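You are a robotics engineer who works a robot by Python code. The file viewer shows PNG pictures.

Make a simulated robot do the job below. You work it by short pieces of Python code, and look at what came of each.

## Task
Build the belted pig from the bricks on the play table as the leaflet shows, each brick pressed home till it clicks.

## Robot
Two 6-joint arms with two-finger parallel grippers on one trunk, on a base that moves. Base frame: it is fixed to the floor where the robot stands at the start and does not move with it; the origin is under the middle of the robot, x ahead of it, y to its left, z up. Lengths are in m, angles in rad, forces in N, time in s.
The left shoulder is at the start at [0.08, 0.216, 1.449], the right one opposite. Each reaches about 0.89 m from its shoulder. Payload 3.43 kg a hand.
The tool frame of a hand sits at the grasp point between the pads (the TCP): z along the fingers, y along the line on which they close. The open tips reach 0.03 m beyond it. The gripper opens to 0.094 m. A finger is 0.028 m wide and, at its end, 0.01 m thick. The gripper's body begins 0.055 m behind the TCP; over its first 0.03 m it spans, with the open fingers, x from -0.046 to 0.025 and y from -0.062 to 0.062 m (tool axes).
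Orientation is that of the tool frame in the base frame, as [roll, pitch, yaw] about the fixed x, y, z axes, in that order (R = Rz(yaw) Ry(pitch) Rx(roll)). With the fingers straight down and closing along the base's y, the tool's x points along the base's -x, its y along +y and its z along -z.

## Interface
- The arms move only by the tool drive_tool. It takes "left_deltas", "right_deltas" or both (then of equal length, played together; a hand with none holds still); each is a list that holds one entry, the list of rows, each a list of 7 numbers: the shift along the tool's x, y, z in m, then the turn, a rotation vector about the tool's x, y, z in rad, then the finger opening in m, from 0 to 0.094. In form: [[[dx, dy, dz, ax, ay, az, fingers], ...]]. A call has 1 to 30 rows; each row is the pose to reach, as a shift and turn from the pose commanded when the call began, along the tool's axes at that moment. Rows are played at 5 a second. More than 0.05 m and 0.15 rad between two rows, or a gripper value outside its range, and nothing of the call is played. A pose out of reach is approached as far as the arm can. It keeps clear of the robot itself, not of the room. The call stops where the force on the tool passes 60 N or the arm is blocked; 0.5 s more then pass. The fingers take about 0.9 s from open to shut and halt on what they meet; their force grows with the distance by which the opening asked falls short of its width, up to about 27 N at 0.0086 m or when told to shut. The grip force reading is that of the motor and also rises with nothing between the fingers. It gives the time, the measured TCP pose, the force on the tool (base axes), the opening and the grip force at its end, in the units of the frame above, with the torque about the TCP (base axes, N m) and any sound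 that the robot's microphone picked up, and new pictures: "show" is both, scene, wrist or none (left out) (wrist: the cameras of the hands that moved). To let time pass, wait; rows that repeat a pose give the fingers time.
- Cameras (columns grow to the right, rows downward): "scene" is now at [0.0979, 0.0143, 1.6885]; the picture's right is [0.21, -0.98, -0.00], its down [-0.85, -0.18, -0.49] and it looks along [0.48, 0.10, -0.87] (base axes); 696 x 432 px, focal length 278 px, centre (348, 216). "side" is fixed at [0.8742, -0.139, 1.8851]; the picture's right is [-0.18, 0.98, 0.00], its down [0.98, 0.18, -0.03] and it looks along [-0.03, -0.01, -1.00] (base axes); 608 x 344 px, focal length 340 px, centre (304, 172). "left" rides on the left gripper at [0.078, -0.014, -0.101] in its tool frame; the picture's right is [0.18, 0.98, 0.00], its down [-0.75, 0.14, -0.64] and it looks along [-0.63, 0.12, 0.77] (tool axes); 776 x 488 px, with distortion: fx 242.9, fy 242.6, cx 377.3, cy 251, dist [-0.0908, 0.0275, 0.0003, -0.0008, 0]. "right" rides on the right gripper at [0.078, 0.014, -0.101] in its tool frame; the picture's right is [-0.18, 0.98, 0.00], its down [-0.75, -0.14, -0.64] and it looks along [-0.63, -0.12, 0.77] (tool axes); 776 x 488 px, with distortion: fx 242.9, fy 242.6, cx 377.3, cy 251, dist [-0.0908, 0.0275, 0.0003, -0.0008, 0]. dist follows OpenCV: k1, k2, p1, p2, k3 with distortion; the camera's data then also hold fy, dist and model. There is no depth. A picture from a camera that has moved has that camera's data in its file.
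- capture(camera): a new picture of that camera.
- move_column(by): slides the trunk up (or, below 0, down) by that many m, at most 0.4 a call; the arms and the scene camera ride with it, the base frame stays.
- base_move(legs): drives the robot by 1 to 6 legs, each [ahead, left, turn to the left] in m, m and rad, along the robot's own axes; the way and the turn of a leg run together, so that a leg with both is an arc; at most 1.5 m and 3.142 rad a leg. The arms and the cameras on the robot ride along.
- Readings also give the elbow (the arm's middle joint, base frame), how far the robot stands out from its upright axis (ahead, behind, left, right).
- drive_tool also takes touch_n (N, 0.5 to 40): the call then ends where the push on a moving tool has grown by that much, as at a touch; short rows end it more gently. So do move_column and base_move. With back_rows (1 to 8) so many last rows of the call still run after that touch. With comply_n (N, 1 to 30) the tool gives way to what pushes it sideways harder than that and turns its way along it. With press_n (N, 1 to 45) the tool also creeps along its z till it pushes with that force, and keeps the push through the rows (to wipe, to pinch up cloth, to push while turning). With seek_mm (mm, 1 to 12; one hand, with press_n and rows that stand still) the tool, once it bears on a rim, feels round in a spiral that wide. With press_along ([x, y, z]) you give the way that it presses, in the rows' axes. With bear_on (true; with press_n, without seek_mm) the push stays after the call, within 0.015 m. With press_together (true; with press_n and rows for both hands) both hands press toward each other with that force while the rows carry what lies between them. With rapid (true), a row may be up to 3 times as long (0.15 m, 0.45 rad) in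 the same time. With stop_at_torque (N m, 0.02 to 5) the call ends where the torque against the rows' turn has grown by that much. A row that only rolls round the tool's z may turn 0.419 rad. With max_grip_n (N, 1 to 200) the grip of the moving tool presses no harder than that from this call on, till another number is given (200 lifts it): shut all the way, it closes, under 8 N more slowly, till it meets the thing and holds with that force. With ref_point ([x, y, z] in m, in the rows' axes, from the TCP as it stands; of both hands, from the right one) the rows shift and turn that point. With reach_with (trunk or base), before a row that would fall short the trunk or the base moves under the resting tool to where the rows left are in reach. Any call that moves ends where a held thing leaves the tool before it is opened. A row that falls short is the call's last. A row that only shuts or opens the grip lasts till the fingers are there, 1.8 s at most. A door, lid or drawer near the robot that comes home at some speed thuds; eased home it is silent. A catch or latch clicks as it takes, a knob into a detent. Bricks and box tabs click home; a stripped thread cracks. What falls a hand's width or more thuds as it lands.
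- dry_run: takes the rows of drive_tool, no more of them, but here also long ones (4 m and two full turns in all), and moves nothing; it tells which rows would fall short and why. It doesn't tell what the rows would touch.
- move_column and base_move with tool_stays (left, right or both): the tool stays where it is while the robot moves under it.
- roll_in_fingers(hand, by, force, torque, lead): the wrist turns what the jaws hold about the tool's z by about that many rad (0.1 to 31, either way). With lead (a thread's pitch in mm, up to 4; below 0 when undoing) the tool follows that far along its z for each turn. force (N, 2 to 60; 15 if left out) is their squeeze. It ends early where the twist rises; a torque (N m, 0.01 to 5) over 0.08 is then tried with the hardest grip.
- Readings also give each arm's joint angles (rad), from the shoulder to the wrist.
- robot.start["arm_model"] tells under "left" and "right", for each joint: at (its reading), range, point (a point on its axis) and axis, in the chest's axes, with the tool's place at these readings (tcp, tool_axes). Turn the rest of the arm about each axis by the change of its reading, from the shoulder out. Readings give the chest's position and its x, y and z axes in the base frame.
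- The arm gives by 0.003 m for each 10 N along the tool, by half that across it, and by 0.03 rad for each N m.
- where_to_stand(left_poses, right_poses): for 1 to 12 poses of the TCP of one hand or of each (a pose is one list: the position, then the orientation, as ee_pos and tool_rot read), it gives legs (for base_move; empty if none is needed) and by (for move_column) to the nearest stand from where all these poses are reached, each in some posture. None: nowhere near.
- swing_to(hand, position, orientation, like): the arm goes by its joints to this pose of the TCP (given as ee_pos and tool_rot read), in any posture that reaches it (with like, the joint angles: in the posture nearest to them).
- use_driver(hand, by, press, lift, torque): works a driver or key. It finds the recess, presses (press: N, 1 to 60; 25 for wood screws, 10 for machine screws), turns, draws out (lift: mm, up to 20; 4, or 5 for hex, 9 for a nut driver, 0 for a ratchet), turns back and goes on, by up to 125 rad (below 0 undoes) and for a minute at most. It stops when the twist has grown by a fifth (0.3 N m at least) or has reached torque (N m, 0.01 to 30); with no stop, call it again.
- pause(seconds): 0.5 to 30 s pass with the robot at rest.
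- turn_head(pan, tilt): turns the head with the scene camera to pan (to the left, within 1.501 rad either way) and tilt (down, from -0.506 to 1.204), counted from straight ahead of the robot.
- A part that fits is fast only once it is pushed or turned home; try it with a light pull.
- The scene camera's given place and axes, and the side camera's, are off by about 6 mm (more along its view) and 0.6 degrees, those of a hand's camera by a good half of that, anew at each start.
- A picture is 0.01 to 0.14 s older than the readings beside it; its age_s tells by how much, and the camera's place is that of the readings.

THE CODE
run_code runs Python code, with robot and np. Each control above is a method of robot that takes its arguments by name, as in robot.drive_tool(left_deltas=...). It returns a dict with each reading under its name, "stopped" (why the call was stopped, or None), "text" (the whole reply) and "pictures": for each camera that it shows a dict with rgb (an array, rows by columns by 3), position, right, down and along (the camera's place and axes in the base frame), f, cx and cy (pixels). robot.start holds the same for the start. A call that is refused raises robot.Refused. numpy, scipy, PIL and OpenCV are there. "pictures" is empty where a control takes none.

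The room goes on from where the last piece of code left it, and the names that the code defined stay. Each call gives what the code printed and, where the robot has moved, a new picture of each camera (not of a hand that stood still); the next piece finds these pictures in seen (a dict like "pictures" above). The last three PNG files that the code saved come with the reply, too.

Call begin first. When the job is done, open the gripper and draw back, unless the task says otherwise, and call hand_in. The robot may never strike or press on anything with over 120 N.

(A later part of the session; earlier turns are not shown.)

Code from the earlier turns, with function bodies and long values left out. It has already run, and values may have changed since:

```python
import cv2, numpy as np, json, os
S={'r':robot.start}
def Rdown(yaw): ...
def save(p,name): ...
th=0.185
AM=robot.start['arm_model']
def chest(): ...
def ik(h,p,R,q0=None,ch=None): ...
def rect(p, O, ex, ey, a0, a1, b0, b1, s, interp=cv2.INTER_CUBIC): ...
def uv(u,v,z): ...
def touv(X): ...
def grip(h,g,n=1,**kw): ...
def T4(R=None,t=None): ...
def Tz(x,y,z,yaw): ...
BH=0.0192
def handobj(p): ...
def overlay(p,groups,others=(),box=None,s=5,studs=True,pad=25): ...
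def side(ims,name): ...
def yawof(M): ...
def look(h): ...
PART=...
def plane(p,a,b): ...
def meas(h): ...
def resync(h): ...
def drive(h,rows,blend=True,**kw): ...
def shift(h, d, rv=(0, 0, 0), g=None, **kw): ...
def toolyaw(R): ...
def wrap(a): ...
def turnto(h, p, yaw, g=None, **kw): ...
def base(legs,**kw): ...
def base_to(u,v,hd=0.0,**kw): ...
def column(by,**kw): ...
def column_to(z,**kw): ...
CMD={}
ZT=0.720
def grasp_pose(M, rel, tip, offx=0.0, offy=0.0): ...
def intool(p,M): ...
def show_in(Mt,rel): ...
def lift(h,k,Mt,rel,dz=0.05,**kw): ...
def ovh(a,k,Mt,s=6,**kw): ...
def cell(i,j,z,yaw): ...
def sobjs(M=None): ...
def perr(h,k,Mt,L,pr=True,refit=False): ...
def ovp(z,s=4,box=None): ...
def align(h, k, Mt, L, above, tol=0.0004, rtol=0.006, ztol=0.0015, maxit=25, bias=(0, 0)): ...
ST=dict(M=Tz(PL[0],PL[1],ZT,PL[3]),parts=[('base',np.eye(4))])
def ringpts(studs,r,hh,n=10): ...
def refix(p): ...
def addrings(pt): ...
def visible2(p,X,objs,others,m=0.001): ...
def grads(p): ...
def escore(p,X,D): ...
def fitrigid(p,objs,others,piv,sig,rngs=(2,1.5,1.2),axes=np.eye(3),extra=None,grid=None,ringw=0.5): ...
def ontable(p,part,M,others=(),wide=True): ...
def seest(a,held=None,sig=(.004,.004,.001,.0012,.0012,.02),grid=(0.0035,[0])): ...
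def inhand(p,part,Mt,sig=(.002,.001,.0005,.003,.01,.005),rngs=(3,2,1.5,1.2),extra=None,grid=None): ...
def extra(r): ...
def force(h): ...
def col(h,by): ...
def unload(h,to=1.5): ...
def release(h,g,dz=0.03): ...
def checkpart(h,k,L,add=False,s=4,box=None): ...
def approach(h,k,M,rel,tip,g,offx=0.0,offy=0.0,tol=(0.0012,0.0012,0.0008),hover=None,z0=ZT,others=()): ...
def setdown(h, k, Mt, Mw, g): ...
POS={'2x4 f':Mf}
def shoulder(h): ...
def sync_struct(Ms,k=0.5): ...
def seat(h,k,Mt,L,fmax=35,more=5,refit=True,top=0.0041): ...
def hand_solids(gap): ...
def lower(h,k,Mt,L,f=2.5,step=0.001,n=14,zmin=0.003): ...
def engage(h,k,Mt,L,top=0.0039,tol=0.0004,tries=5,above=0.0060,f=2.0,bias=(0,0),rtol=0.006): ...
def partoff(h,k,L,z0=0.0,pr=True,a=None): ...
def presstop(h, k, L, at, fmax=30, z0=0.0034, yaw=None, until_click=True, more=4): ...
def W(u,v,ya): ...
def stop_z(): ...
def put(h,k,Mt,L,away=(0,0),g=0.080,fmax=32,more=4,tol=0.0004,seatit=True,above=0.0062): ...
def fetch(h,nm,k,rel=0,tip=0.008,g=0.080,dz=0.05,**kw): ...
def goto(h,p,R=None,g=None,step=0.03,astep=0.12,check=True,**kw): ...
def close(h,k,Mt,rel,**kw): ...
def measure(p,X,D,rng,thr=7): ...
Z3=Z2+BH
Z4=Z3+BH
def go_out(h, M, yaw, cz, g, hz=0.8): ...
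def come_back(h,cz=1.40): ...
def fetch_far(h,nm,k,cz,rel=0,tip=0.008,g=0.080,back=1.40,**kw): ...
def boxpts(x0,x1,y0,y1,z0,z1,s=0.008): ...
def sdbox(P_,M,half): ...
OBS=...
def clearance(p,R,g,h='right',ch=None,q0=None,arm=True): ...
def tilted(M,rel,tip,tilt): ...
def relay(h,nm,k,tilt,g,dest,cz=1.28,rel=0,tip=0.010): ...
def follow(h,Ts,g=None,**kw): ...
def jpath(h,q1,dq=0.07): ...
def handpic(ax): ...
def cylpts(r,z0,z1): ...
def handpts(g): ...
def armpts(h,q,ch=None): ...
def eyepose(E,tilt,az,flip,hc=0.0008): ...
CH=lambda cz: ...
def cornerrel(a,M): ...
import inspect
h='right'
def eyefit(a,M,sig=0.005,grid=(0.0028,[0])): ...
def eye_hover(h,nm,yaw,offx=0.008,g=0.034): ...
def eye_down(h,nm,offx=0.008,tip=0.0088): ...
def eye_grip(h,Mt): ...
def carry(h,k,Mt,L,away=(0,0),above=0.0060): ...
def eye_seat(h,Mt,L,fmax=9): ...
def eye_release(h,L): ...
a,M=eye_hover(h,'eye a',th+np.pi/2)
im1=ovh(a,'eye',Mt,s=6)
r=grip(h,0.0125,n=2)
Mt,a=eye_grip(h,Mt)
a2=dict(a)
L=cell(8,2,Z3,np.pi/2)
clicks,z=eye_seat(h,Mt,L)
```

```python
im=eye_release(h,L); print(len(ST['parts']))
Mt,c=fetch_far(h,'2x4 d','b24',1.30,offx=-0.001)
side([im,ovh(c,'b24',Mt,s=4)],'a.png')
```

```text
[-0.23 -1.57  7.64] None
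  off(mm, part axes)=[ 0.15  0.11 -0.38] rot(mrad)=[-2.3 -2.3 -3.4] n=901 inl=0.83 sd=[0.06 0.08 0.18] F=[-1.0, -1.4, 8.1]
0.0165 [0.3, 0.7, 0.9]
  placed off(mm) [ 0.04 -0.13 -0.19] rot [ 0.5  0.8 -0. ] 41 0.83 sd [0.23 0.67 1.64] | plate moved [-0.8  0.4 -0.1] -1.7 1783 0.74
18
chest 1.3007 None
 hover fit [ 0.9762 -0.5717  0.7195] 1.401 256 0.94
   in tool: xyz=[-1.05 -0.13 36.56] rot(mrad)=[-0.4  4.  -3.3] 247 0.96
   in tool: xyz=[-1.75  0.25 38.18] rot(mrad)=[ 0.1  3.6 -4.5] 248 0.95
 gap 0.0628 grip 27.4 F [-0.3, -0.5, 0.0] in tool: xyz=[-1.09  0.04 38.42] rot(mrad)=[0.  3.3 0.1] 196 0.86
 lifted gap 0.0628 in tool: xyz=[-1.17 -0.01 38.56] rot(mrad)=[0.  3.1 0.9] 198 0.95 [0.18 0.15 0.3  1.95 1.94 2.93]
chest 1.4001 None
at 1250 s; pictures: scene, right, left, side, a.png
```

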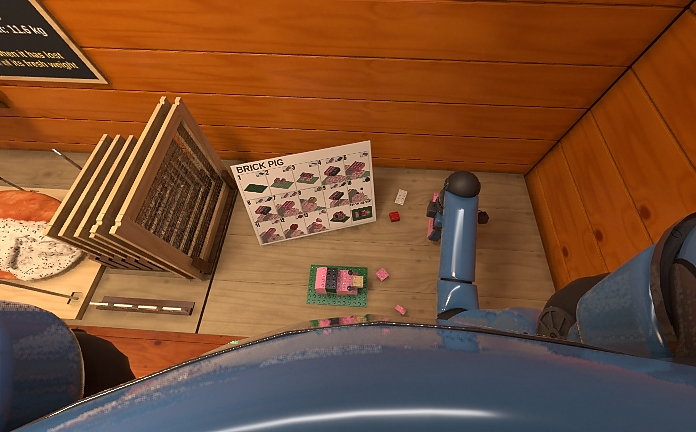

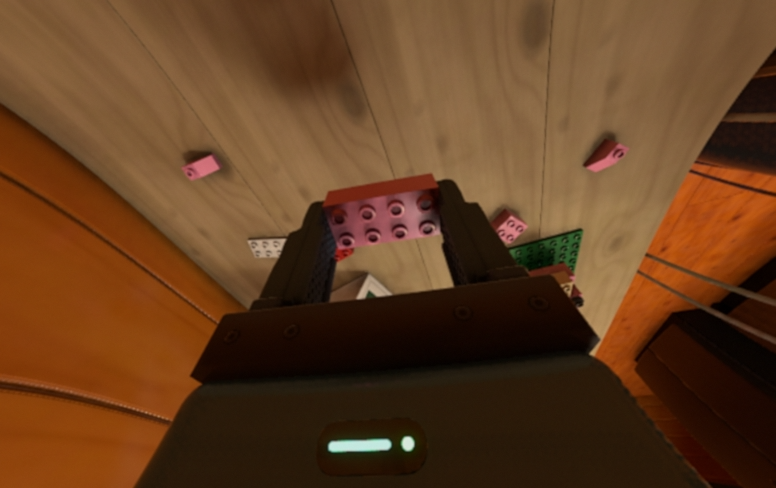

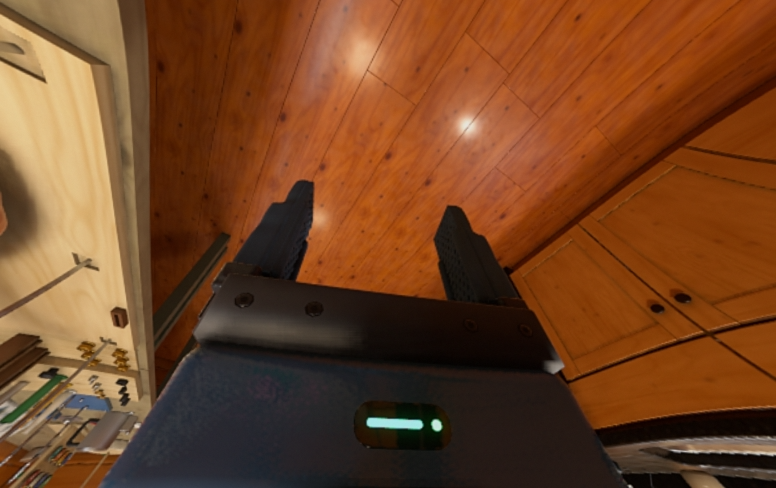

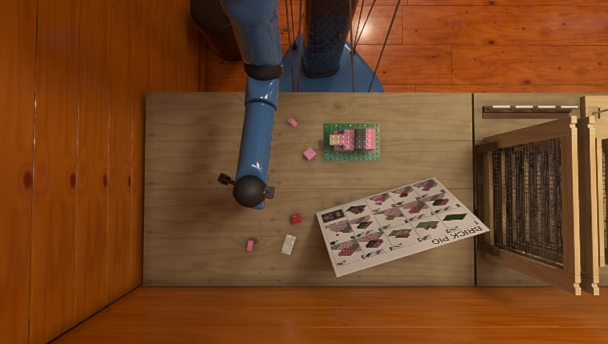

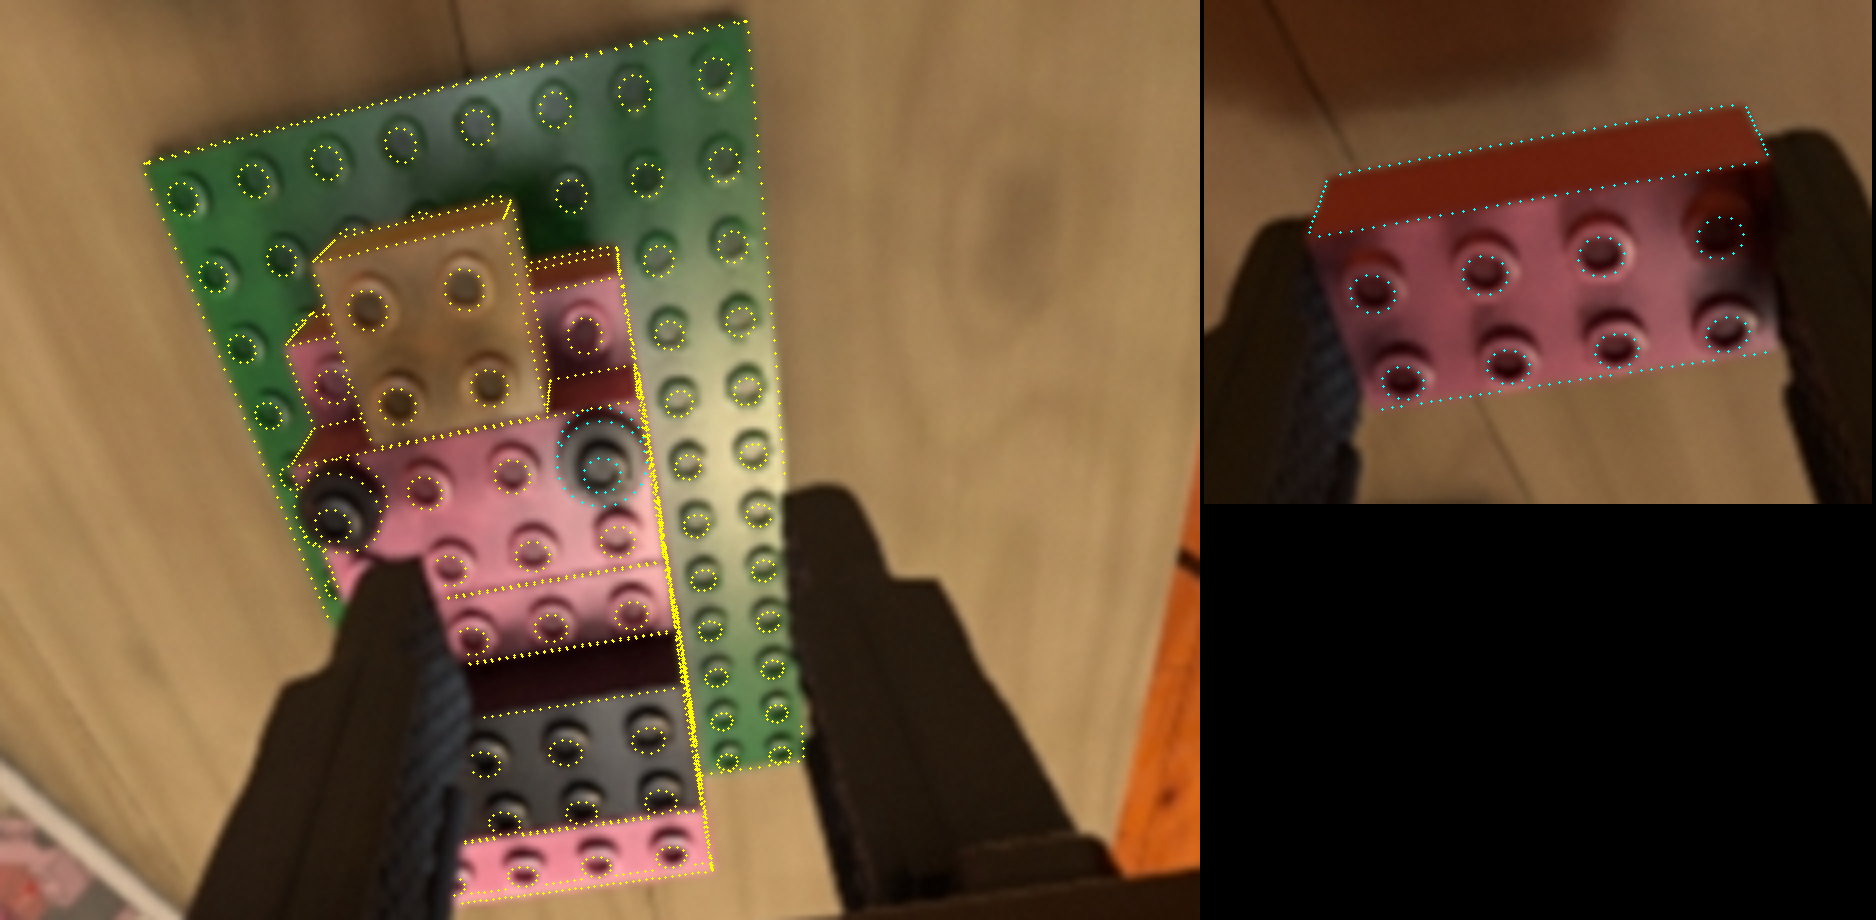

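```python
L=cell(6.5,3.5,Z3,np.pi/2)
im=put(h,'b24',Mt,L,away=(0,-1),above=0.0078)
save(im,'a.png'); print(len(ST['parts']))
```

```text
off(mm, part axes)=[-0.95 -2.86 35.23] rot(mrad)=[ 1.4  3.6 -9.7] n=942 inl=0.83 sd=[0.08 0.08 0.15] F=[0.6, -0.4, -0.2]
  off(mm, part axes)=[-1.65 -2.66  9.62] rot(mrad)=[2.5 3.2 0.1] n=882 inl=0.84 sd=[0.06 0.07 0.14] F=[-0.7, 0.2, 0.3]
  off(mm, part axes)=[-0.55  0.41  7.18] rot(mrad)=[1.4 3.5 0.5] n=888 inl=0.85 sd=[0.05 0.06 0.13] F=[1.1, -0.7, 0.7]
  off(mm, part axes)=[-0.09 -0.72  7.78] rot(mrad)=[2.8 3.8 0.5] n=907 inl=0.85 sd=[0.06 0.07 0.13] F=[-0.1, 0.2, 0.8]
  off(mm, part axes)=[0.09 0.29 7.95] rot(mrad)=[2.5 2.9 0.4] n=910 inl=0.85 sd=[0.05 0.06 0.13] F=[0.5, -0.5, -0.5]
  off(mm, part axes)=[0.17 0.27 6.64] rot(mrad)=[2.8 3.5 0.4] n=887 inl=0.85 sd=[0.06 0.06 0.13] F=[-0.6, -0.7, -0.7]
  off(mm, part axes)=[0.14 0.27 5.38] rot(mrad)=[2.5 2.6 0.9] n=862 inl=0.86 sd=[0.05 0.06 0.13] F=[0.1, -0.9, -0.1]
  off(mm, part axes)=[0.18 0.24 4.15] rot(mrad)=[2.  3.8 0.7] n=864 inl=0.85 sd=[0.06 0.06 0.13] F=[0.1, -0.5, -0.1]
  off(mm, part axes)=[0.05 0.11 3.09] rot(mrad)=[1.1 3.5 1.2] n=845 inl=0.85 sd=[0.06 0.06 0.13] F=[0.2, 0.3, 0.0]
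  off(mm, part axes)=[0.06 0.12 2.86] rot(mrad)=[1.2 3.8 1.6] n=849 inl=0.86 sd=[0.06 0.06 0.13] F=[0.0, -1.9, 3.0]
  F [-0.22 -0.68  3.04] M [-0.02, 0.0, 0.03]
     F [ 0.   -1.11  5.62]     F [-0.25 -2.29 10.6 ]     F [-0.51 -3.13 15.34]     F [-0.27 -3.66 17.89]   heard: click
     F [-0.06 -3.73 17.82]  off(mm, part axes)=[ 0.17 -0.03 -0.72] rot(mrad)=[-1.3  2.5  0.2] n=873 inl=0.82 sd=[0.06 0.06 0.13] F=[-0.1, -3.2, 17.4]
   in tool: xyz=[-1.21 -0.1  38.68] r
     F [-0.87 -2.34 20.53]
  unloaded [-0.7   1.35  2.48]
  placed off(mm) [ 0.12 -0.13 -1.15] rot [-1.8  6.2 -0.9] 215 0.95 sd [0.14 0.28 0.4 ] | plate moved [-0.3  1.1  1.4] -0.4 1314 0.77
19
at 1277 s; pictures: scene, right, left, side, a.png
```

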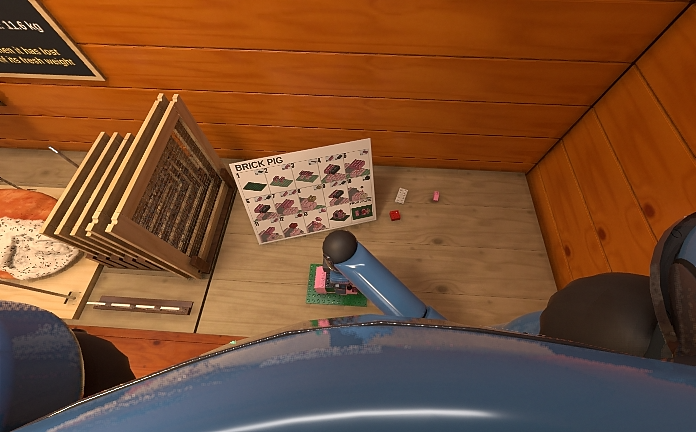

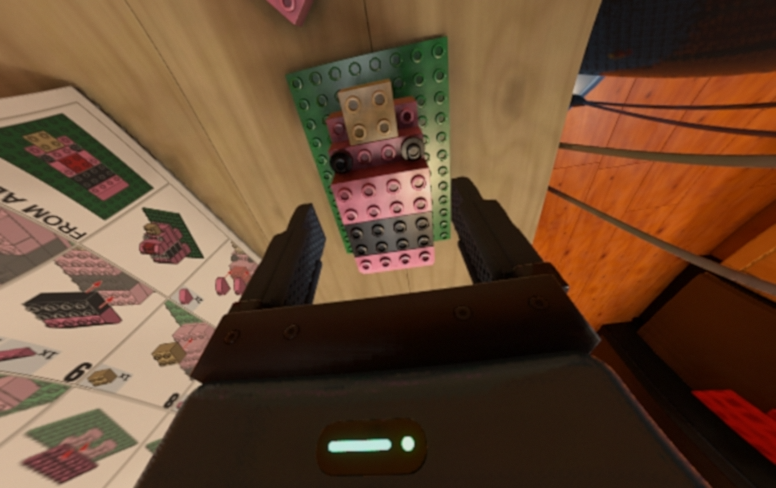

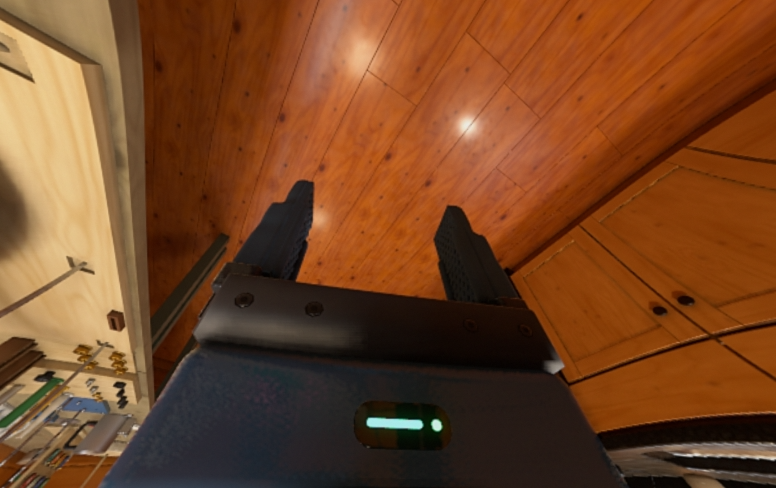

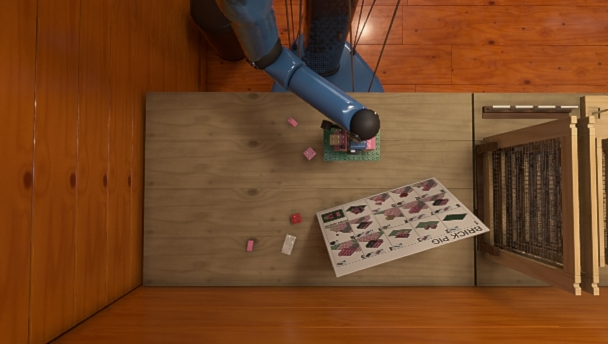

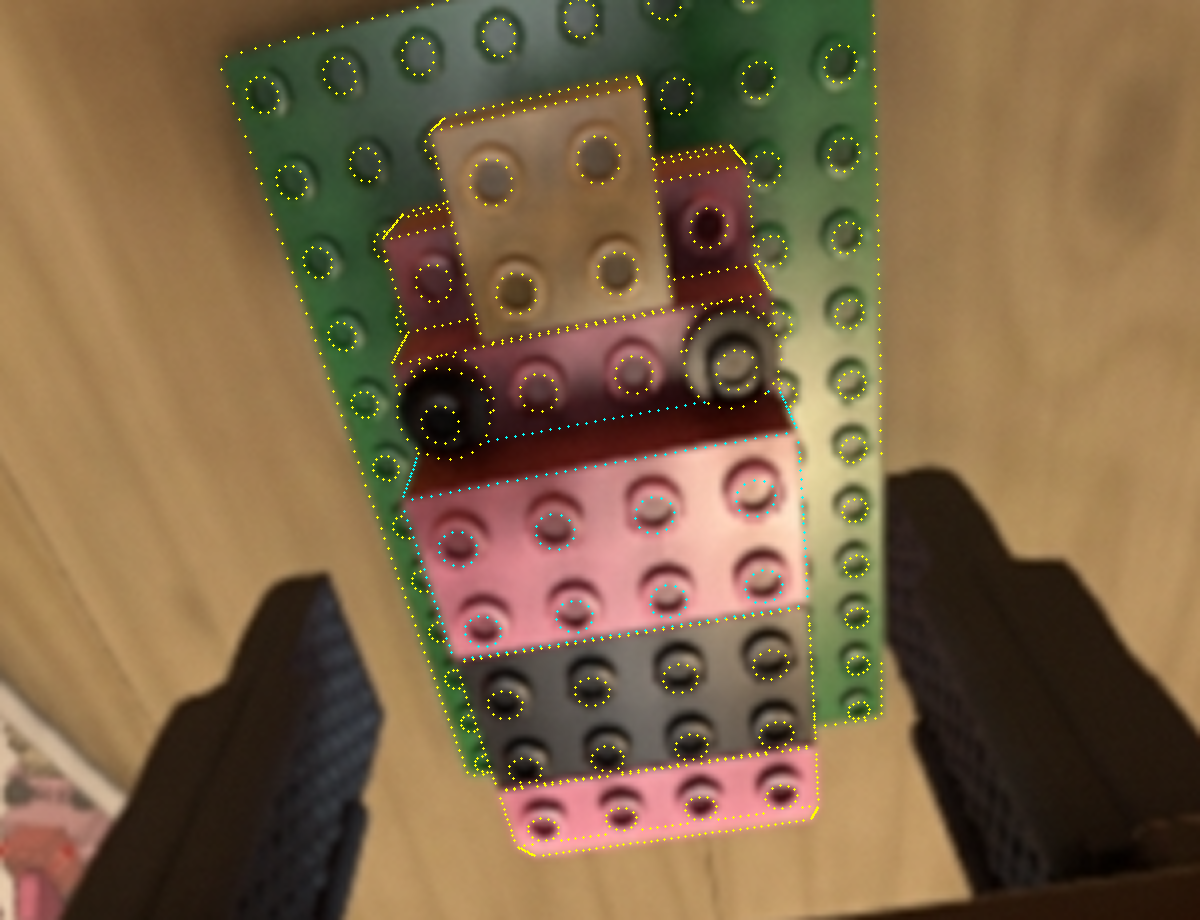

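```python
M=POS['red']; 
for dy in (0,np.pi/2):
    for cz in (1.30,1.33):
        p,R=grasp_pose(Tz(M[0,3],M[1,3],ZT,yawof(M)+dy),0,0.008)
        ch=np.array(S['r']['chest position']); ch[2]=cz
        print(dy,cz,ik(h,p,R,ch=ch) if False else '',end=' ')
        try: print(clearance(p,R,0.05,ch=ch))
        except Exception as e: print('err',e)
```

```text
0 1.3  err The truth value of an array with more than one element is ambiguous. Use a.any() or a.all()
0 1.33  err The truth value of an array with more than one element is ambiguous. Use a.any() or a.all()
1.5707963267948966 1.3  err The truth value of an array with more than one element is ambiguous. Use a.any() or a.all()
1.5707963267948966 1.33  err The truth value of an array with more than one element is ambiguous. Use a.any() or a.all()
at 1277 s; pictures: none, as the robot has not moved
```

```python
print(OBS.keys())
for dy in (0,np.pi/2):
    for cz in (1.30,1.33):
        p,R=grasp_pose(Tz(M[0,3],M[1,3],ZT,yawof(M)+dy),0,0.008)
        print(dy,cz,end=' ')
        try: print(clearance(p,R,0.05,ch=cz))
        except Exception as e: print('err',e)
```

```text
dict_keys(['board', 'foot', 'fin'])
0 1.3 err cannot unpack non-iterable float object
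0 1.33 err cannot unpack non-iterable float object
1.5707963267948966 1.3 err cannot unpack non-iterable float object
1.5707963267948966 1.33 err cannot unpack non-iterable float object
at 1277 s; pictures: none, as the robot has not moved
```

```python
def chz(z):
    c,Rc=chest(); c=c.copy(); c[2]=z; return (c,Rc)
for dy in (0,np.pi/2):
    for cz in (1.30,1.33):
        p,R=grasp_pose(Tz(M[0,3],M[1,3],ZT,yawof(M)+dy),0,0.008)
        print('red',dy,cz,clearance(p,R,0.05,ch=chz(cz)))
print(np.array(AM[h]['range']))
s=PART['s21']; print(s['studs'],s['h'],s['nx'],s['ny'])
for nm,rel in (('1x2 b',-np.pi/2),('1x2 a',np.pi/2),('1x2 a',-np.pi/2)):
    Ms_=POS[nm]@T4(None,[-0.008,0,0])
    p,R=grasp_pose(Ms_,rel,BH+0.001,0.008,0)
    for cz in (1.29,1.35,1.42): print(nm,round(rel,2),cz,clearance(p,R,0.03,ch=chz(cz)))
for j,rel in ((5,np.pi/2),(2,-np.pi/2)):
    Ms_=ST['M']@cell(6.5,j,Z4,-np.pi/2)@T4(None,[-0.008,0,0])
    p,R=grasp_pose(Ms_,rel,BH+0.001,0.008,0)
    for cz in (1.39,1.42): print('place',j,cz,np.round(touv(p),3),clearance(p,R,0.03,ch=chz(cz)))
```

```text
red 0 1.3 ([(27, 'foot', 'fingers'), (28, 'board', 'body'), (32, 'board', 'fingers'), (85, 'foot', 'body')], array([-0.0004,  0.2917,  0.    ,  1.3923,  0.0002, -1.6841, -0.097 ]), np.float64(0.0))
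red 0 1.33 ([(27, 'foot', 'fingers'), (28, 'board', 'body'), (32, 'board', 'fingers'), (85, 'foot', 'body')], array([-0.0004,  0.2963,  0.    ,  1.2917,  0.0002, -1.5881, -0.097 ]), np.float64(0.0))
red 1.5707963267948966 1.3 ([(35, 'board', 'body'), (48, 'foot', 'fingers'), (58, 'board', 'fingers'), (90, 'board', 'wrist')], array([-0.0005,  0.2916,  0.    ,  1.3926,  0.0002, -1.6842, -1.6677]), np.float64(0.0))
red 1.5707963267948966 1.33 ([(35, 'board', 'body'), (48, 'foot', 'fingers'), (58, 'board', 'fingers'), (90, 'board', 'wrist')], array([-0.0005,  0.2962,  0.    ,  1.292 ,  0.0002, -1.5882, -1.6677]), np.float64(0.0))
[[-1.8675  1.8675]
 [-1.1519  2.1642]
 [ 0.      0.    ]
 [ 0.0349  2.5656]
 [-2.8623  2.8623]
 [-2.0071  2.0071]
 [-3.002   3.002 ]]
[[-0.008   0.      0.0192]] 0.0192 2 1
1x2 b -1.57 1.29 ([(80, 'wall', 'body'), (86, 'wall', 'wrist'), (89, 'wall', 'fore'), (100, 'wall', 'fingers')], array([ 0.2969,  0.612 ,  0.    ,  0.95  ,  0.0001, -1.562 , -1.5979]), np.float64(0.0))
1x2 b -1.57 1.35 ([(80, 'wall', 'body'), (86, 'wall', 'wrist'), (89, 'wall', 'fore'), (100, 'wall', 'fingers')], array([ 0.2968,  0.6888,  0.    ,  0.6168,  0.0002, -1.3057, -1.5979]), np.float64(0.0))
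1x2 b -1.57 1.42 ([(80, 'wall', 'body'), (100, 'wall', 'fingers'), (103, 'table', 'body'), (113, 'wall', 'wrist')], array([ 0.2968,  0.781 ,  0.    ,  0.2178,  0.0002, -0.9326, -1.598 ]), np.float64(0.0222))
1x2 a 1.57 1.29 ([(103, 'table', 'body'), (148, 'table', 'cam'), (200, 'table', 'upper'), (202, 'table', 'elbow')], array([-0.3114, -0.6535,  0.    ,  2.3254,  0.0002, -1.6719, -1.996 ]), np.float64(0.0))
1x2 a 1.57 1.35 ([(103, 'table', 'body'), (148, 'table', 'cam'), (209, 'table', 'wrist'), (212, 'table', 'fore')], array([-0.3114, -0.6346,  0.    ,  2.1288,  0.0002, -1.4941, -1.996 ]), np.float64(0.0))
1x2 a 1.57 1.42 ([(103, 'table', 'body'), (148, 'table', 'cam'), (209, 'table', 'wrist'), (212, 'table', 'fore')], array([-0.3116, -0.5783,  0.    ,  1.876 ,  0.0003, -1.2976, -1.9959]), np.float64(0.0))
1x2 a -1.57 1.29 ([(103, 'table', 'body'), (148, 'table', 'cam'), (195, 'table', 'upper'), (197, 'table', 'elbow')], array([-0.2034, -0.6298,  0.    ,  2.3155,  0.0002, -1.6857,  1.0376]), np.float64(0.0))
1x2 a -1.57 1.35 ([(103, 'table', 'body'), (148, 'table', 'cam'), (209, 'table', 'wrist'), (212, 'table', 'fore')], array([-0.2035, -0.6134,  0.    ,  2.1198,  0.0002, -1.5064,  1.0376]), np.float64(0.0))
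1x2 a -1.57 1.42 ([(103, 'table', 'body'), (148, 'table', 'cam'), (209, 'table', 'wrist'), (212, 'table', 'fore')], array([-0.2036, -0.5593,  0.    ,  1.8675,  0.0002, -1.3082,  1.0377]), np.float64(0.0))
place 5 1.39 [ 0.723 -0.138  0.86 ] ([(173, 'foot', 'fingers'), (174, 'board', 'fingers'), (180, 'fin', 'body'), (192, 'board', 'body')], array([-0.6787, -0.0411,  0.    ,  1.8477,  0.0003, -1.8064,  0.8401]), np.float64(0.0))
place 5 1.42 [ 0.723 -0.138  0.86 ] ([(173, 'foot', 'fingers'), (174, 'board', 'fingers'), (180, 'fin', 'body'), (192, 'board', 'body')], array([-0.6787, -0.0471,  0.    ,  1.76  ,  0.0003, -1.7127,  0.8401]), np.float64(0.0))
place 2 1.39 [ 0.659 -0.138  0.86 ] ([(185, 'fin', 'cam'), (193, 'table', 'body'), (217, 'board', 'cam'), (225, 'foot', 'fingers')], array([-0.8382, -0.1481,  0.    ,  1.9556,  0.0003, -1.8073, -2.142 ]), np.float64(0.0))
place 2 1.42 [ 0.659 -0.138  0.86 ] ([(185, 'fin', 'cam'), (193, 'table', 'body'), (217, 'board', 'cam'), (225, 'foot', 'fingers')], array([-0.8382, -0.1542,  0.    ,  1.8672,  0.0003, -1.7129, -2.142 ]), np.float64(0.0))
at 1277 s; pictures: none, as the robot has not moved
```

```python
POS['red']=Tz(M[0,3],M[1,3],ZT,yawof(M)+np.pi/2)
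Mt,c=fetch_far(h,'red','b22',1.33,g=0.05,back=1.41)
save(ovh(c,'b22',Mt,s=5),'a.png')
```

```text
chest 1.3328 None
 hover fit [ 0.9511 -0.3175  0.7196] 1.826 152 0.92
   in tool: xyz=[-0.82  1.73 37.9 ] rot(mrad)=[-0.2  2.1  2.1] 146 0.88
   in tool: xyz=[-1.12  0.75 37.68] rot(mrad)=[-0.8  3.2 -0.2] 147 0.9
 gap 0.0305 grip 27.5 F [-0.1, -0.7, 0.1] in tool: xyz=[-1.1  -0.13 37.68] rot(mrad)=[-0.   3.   0.2] 95 0.91
 lifted gap 0.0305 in tool: xyz=[-0.93 -0.13 37.57] rot(mrad)=[-0.1  2.8  0.7] 108 0.95 [0.2  0.13 0.34 1.98 1.97 3.72]
chest 1.4082 None
at 1292 s; pictures: scene, right, left, side, a.png
```

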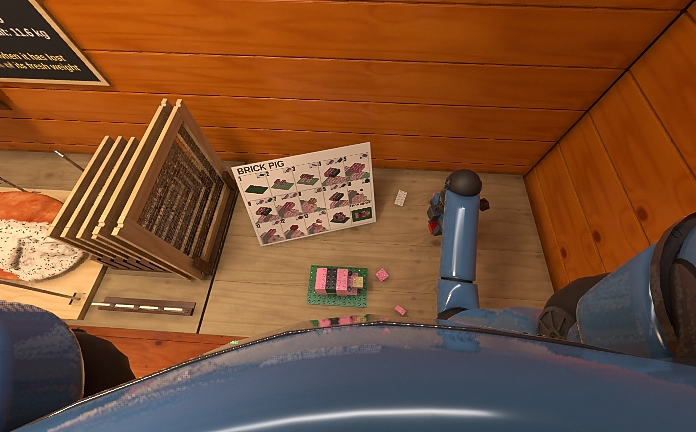

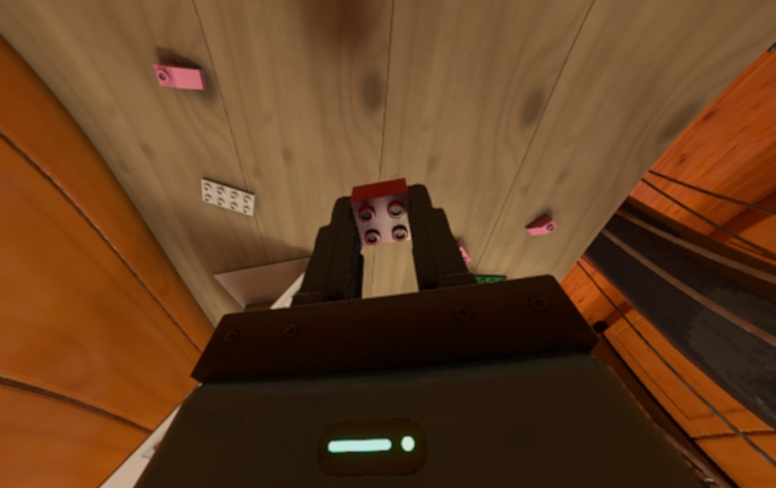

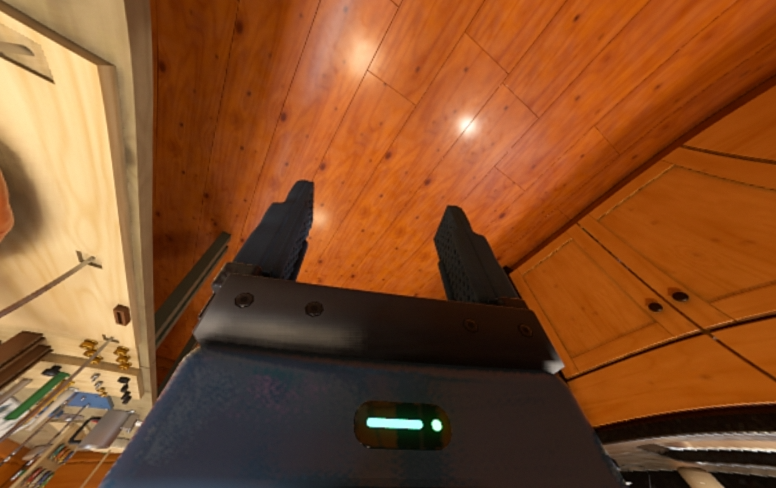

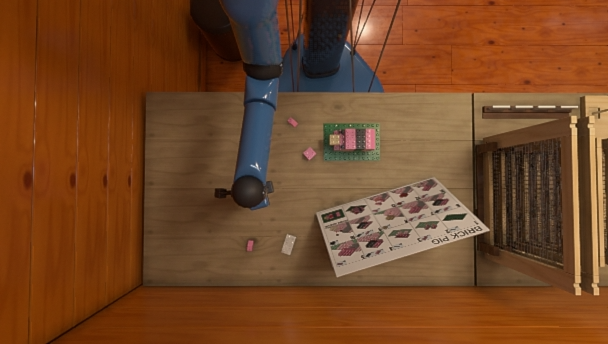

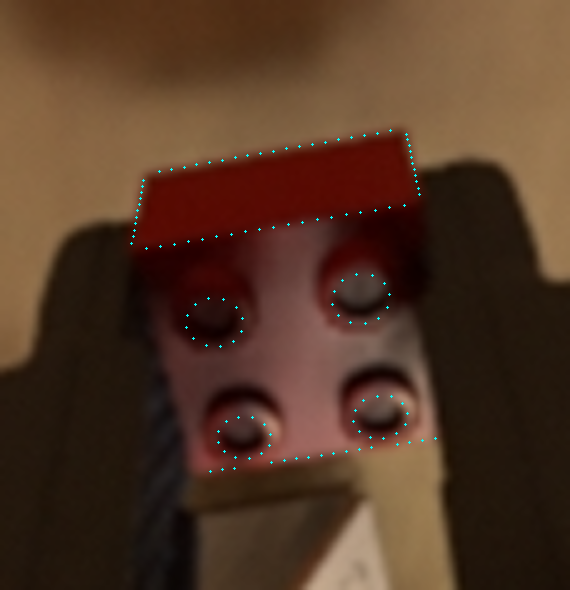

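```python
L=cell(6.5,3.5,Z4,np.pi/2)
im=put(h,'b22',Mt,L,g=0.05,fmax=20,above=0.0060)
save(im,'a.png'); print(len(ST['parts']))
```

```text
off(mm, part axes)=[-1.7   1.07 12.35] rot(mrad)=[-2.4  4.6  8.1] n=912 inl=0.82 sd=[0.08 0.08 0.16] F=[0.0, -0.3, 1.0]
  off(mm, part axes)=[-0.81  0.55  7.  ] rot(mrad)=[-0.1 -3.2 -0.6] n=925 inl=0.82 sd=[0.08 0.07 0.15] F=[0.4, -0.1, -0.3]
  off(mm, part axes)=[ 0.59 -0.93  6.69] rot(mrad)=[-0.3 -3.7 -0.9] n=927 inl=0.81 sd=[0.08 0.07 0.15] F=[-0.7, -0.6, 0.3]
  off(mm, part axes)=[-0.1  -0.22  6.92] rot(mrad)=[ 0.1 -3.2 -1. ] n=926 inl=0.82 sd=[0.08 0.08 0.15] F=[-0.1, 0.3, 0.2]
  off(mm, part axes)=[ 0.28 -0.51  6.03] rot(mrad)=[-0.7 -3.3 -0.6] n=920 inl=0.82 sd=[0.08 0.07 0.15] F=[0.8, 0.2, 0.6]
  off(mm, part axes)=[ 0.41 -0.54  4.8 ] rot(mrad)=[-1.5 -3.7 -1. ] n=934 inl=0.82 sd=[0.08 0.07 0.15] F=[-0.1, 0.5, 0.2]
  off(mm, part axes)=[ 0.6  -0.65  3.51] rot(mrad)=[-0.9 -4.  -1.3] n=934 inl=0.83 sd=[0.08 0.07 0.15] F=[0.8, 0.3, -0.4]
  off(mm, part axes)=[ 0.74 -0.45  2.45] rot(mrad)=[-0.9 -3.5 -1.4] n=935 inl=0.84 sd=[0.07 0.07 0.14] F=[0.3, -0.6, 0.1]
  off(mm, part axes)=[ 0.54 -0.06  1.99] rot(mrad)=[ 0.4 -3.6 -1.2] n=929 inl=0.81 sd=[0.07 0.07 0.14] F=[0.8, 0.5, 1.1]
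  F [-0.58  0.92  2.08] M [0.02, 0.01, 0.03]
     F [ 0.02 -0.52  5.55]     F [-0.16 -1.76  8.19]   heard: click
     F [-0.1  -1.41  8.97]  off(mm, part axes)=[ 0.49 -0.03 -1.35] rot(mrad)=[-1.7 -3.4 -1.1] n=907 inl=0.83 sd=[0.07 0.07 0.14] F=[0.2, -1.6, 9.2]
   in tool: xyz=[-0.83 -0.15 37.45] r
     F [-0.11 -1.85 10.84]
  unloaded [ 0.11 -0.91  0.72]
  placed off(mm) [ 0.39 -0.05 -1.26] rot [ 1.1  1.3 -3.8] 137 0.88 sd [0.19 0.47 0.76] | plate moved [ 0.6  0.2 -0.2] -3.6 1142 0.8
20
at 1316 s; pictures: scene, right, left, side, a.png
```

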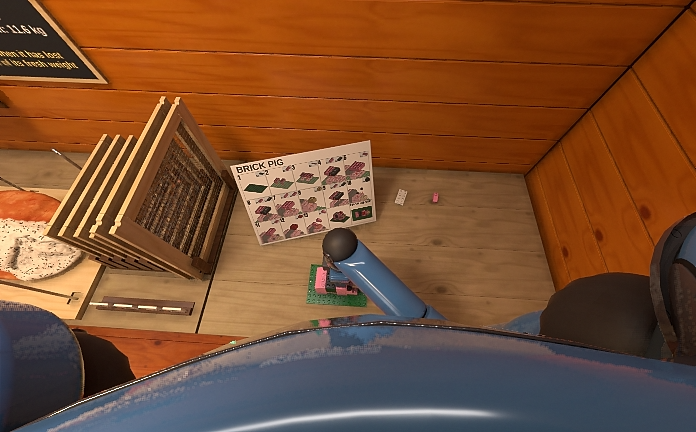

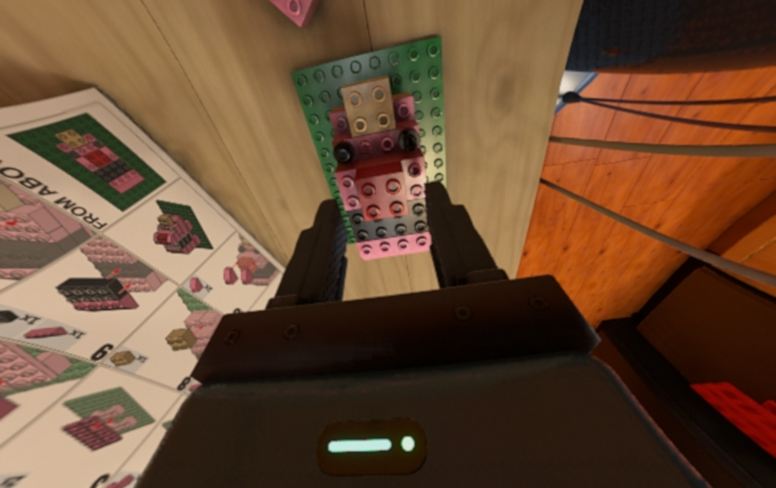

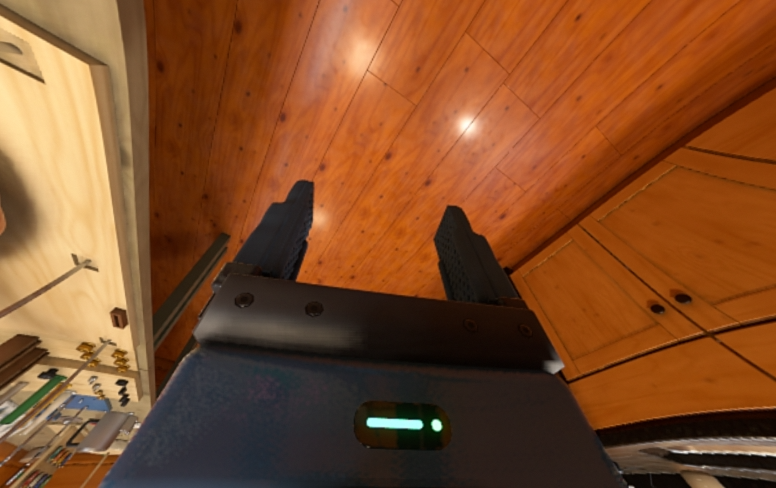

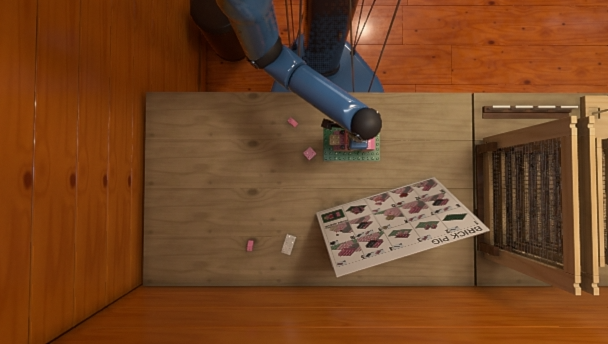

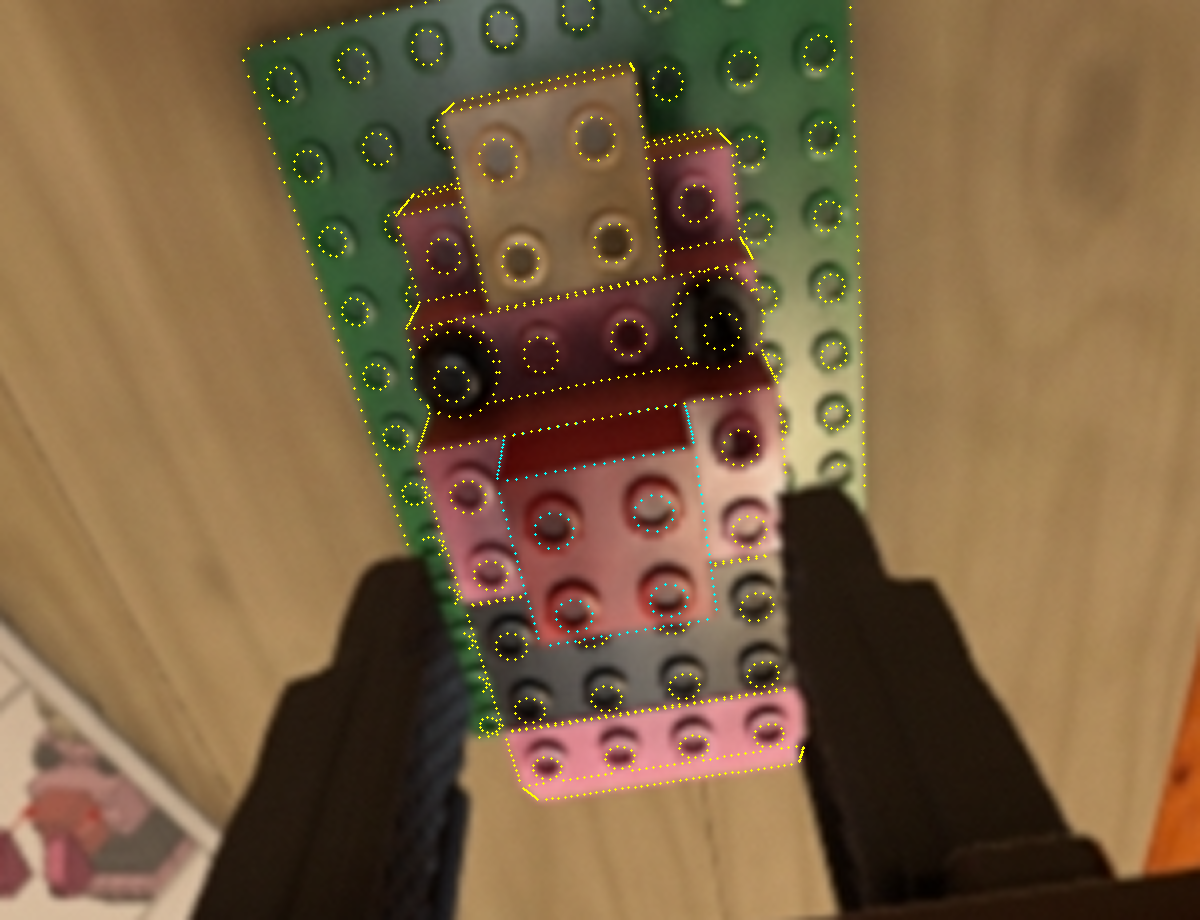

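```python
p=uv(0.745,-0.045,0.895); R=Rdown(th+np.pi/2)
print(clearance(p,R,0.02)); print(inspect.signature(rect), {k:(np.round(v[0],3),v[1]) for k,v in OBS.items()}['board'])
goto(h,p,R,g=0.02,step=0.025)
a=look(h)
import cv2
im=a['rgb'][0:400,0:380]; im=cv2.resize(np.rot90(im,2).copy(),None,fx=4,fy=4,interpolation=cv2.INTER_CUBIC)
from PIL import Image
Image.fromarray(im).save('a.png')
```

```text
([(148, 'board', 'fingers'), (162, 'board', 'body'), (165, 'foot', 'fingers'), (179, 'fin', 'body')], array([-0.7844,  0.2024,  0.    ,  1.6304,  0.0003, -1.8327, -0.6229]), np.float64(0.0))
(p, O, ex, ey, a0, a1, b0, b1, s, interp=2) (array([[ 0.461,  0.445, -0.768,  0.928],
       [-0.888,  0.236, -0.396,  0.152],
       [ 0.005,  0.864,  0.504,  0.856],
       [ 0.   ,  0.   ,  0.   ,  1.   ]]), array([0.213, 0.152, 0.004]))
at 1317 s; pictures: scene, right, side, a.png
```

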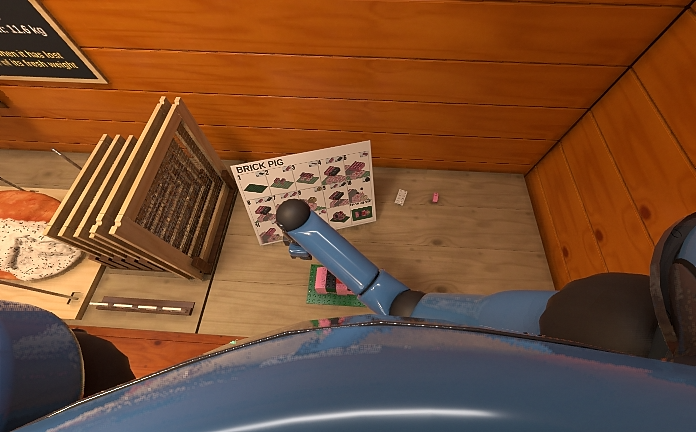

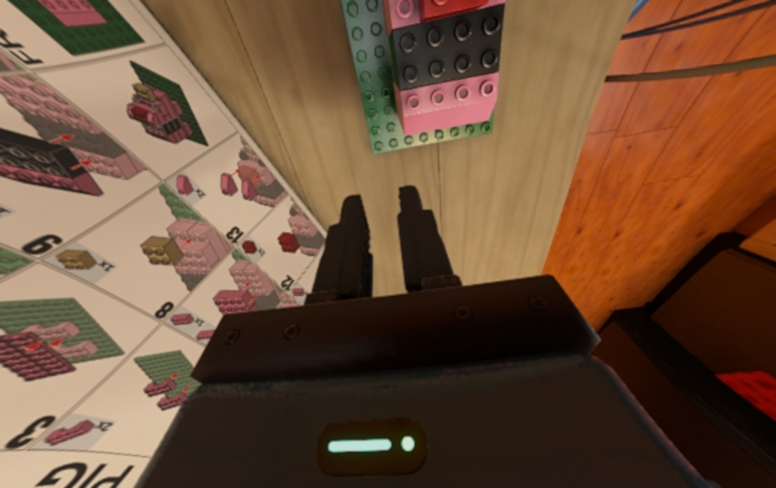

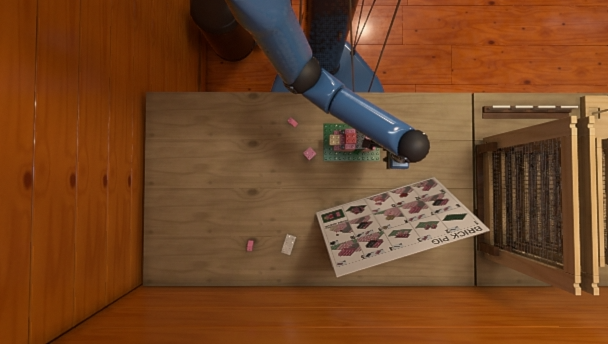

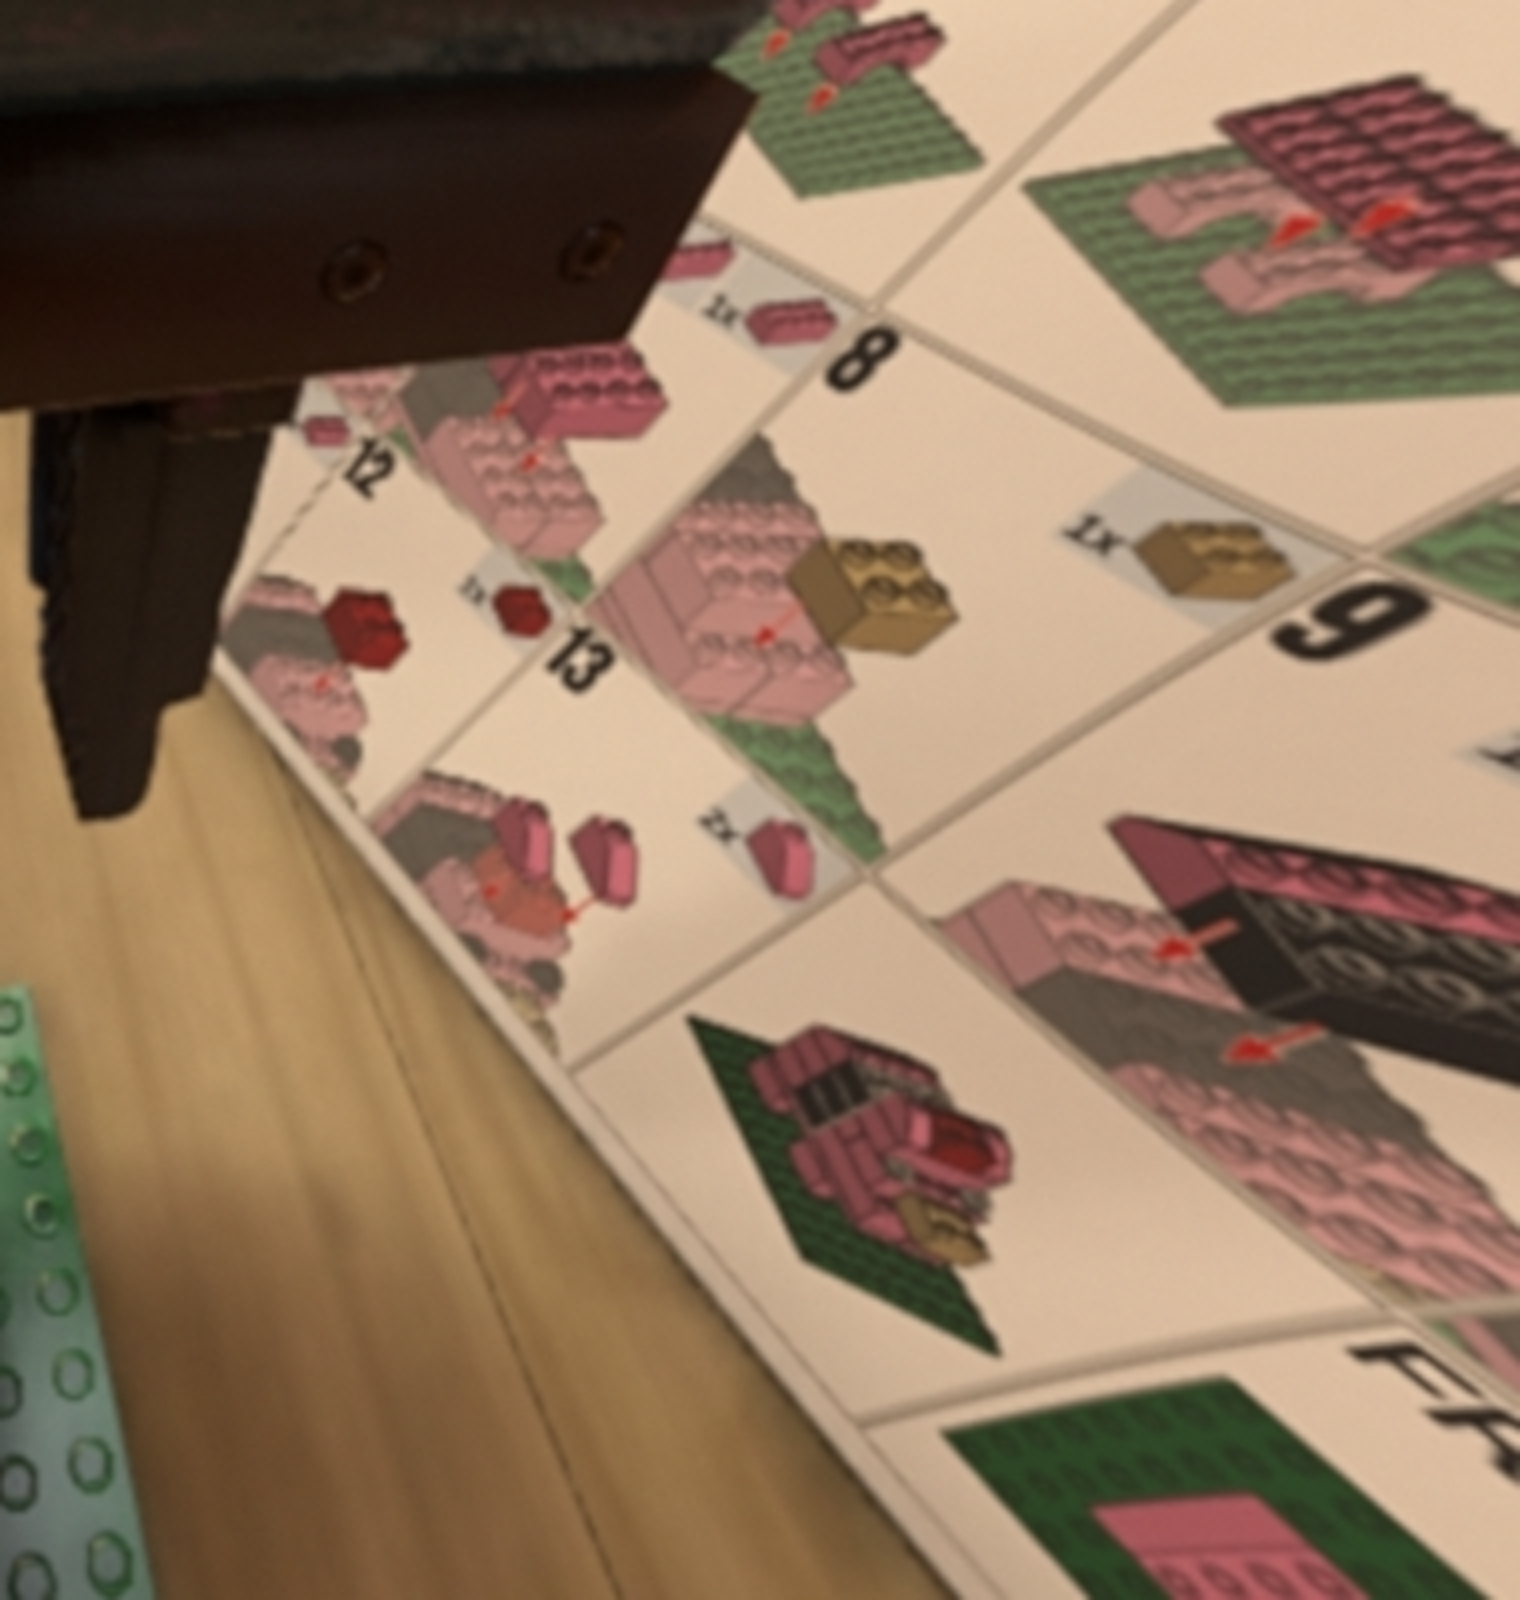

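```python
SO=T4(None,[-0.008,0,0])
def ear_hover(h,nm,rel,offx=0.008,g=0.046,wide=False):
    M=POS[nm].copy(); M[2,3]=ZT; p,R=grasp_pose(M@SO,rel,BH+0.0024,offx,0)
    turnto(h,[p[0],p[1],CMD[h][2,3]],toolyaw(R),g=g); goto(h,p+[0,0,0.025],R)
    a=look(h); M,i=ontable(a,PART['s21'],M,wide=wide); print(touv(M[:3,3]),round(yawof(M)-th,3),i['n'],i['nv'],round(i['inl'],2))
    POS[nm]=Tz(M[0,3],M[1,3],ZT,yawof(M)); return a,M
goto(h,uv(0.74,-0.25,0.905),step=0.025)
go_out(h,POS['1x2 b']@SO,yawof(POS['1x2 b'])-np.pi/2+2*np.pi,1.29,0.046,hz=0.815)
a,M=ear_hover(h,'1x2 b',-np.pi/2)
save(overlay(a,[([(PART['s21'],M)],(0,255,255))],[handobj(a)],s=8),'a.png'); print(S['r'][h+'_joint angles'])
```

```text
chest 1.2909 None
[ 1.0403 -0.4722  0.7199] -3.252 106 113 0.87
[0.3, 0.609, 0.0, 1.038, 0.0, -1.649, -1.604]
at 1327 s; pictures: scene, right, left, side, a.png
```

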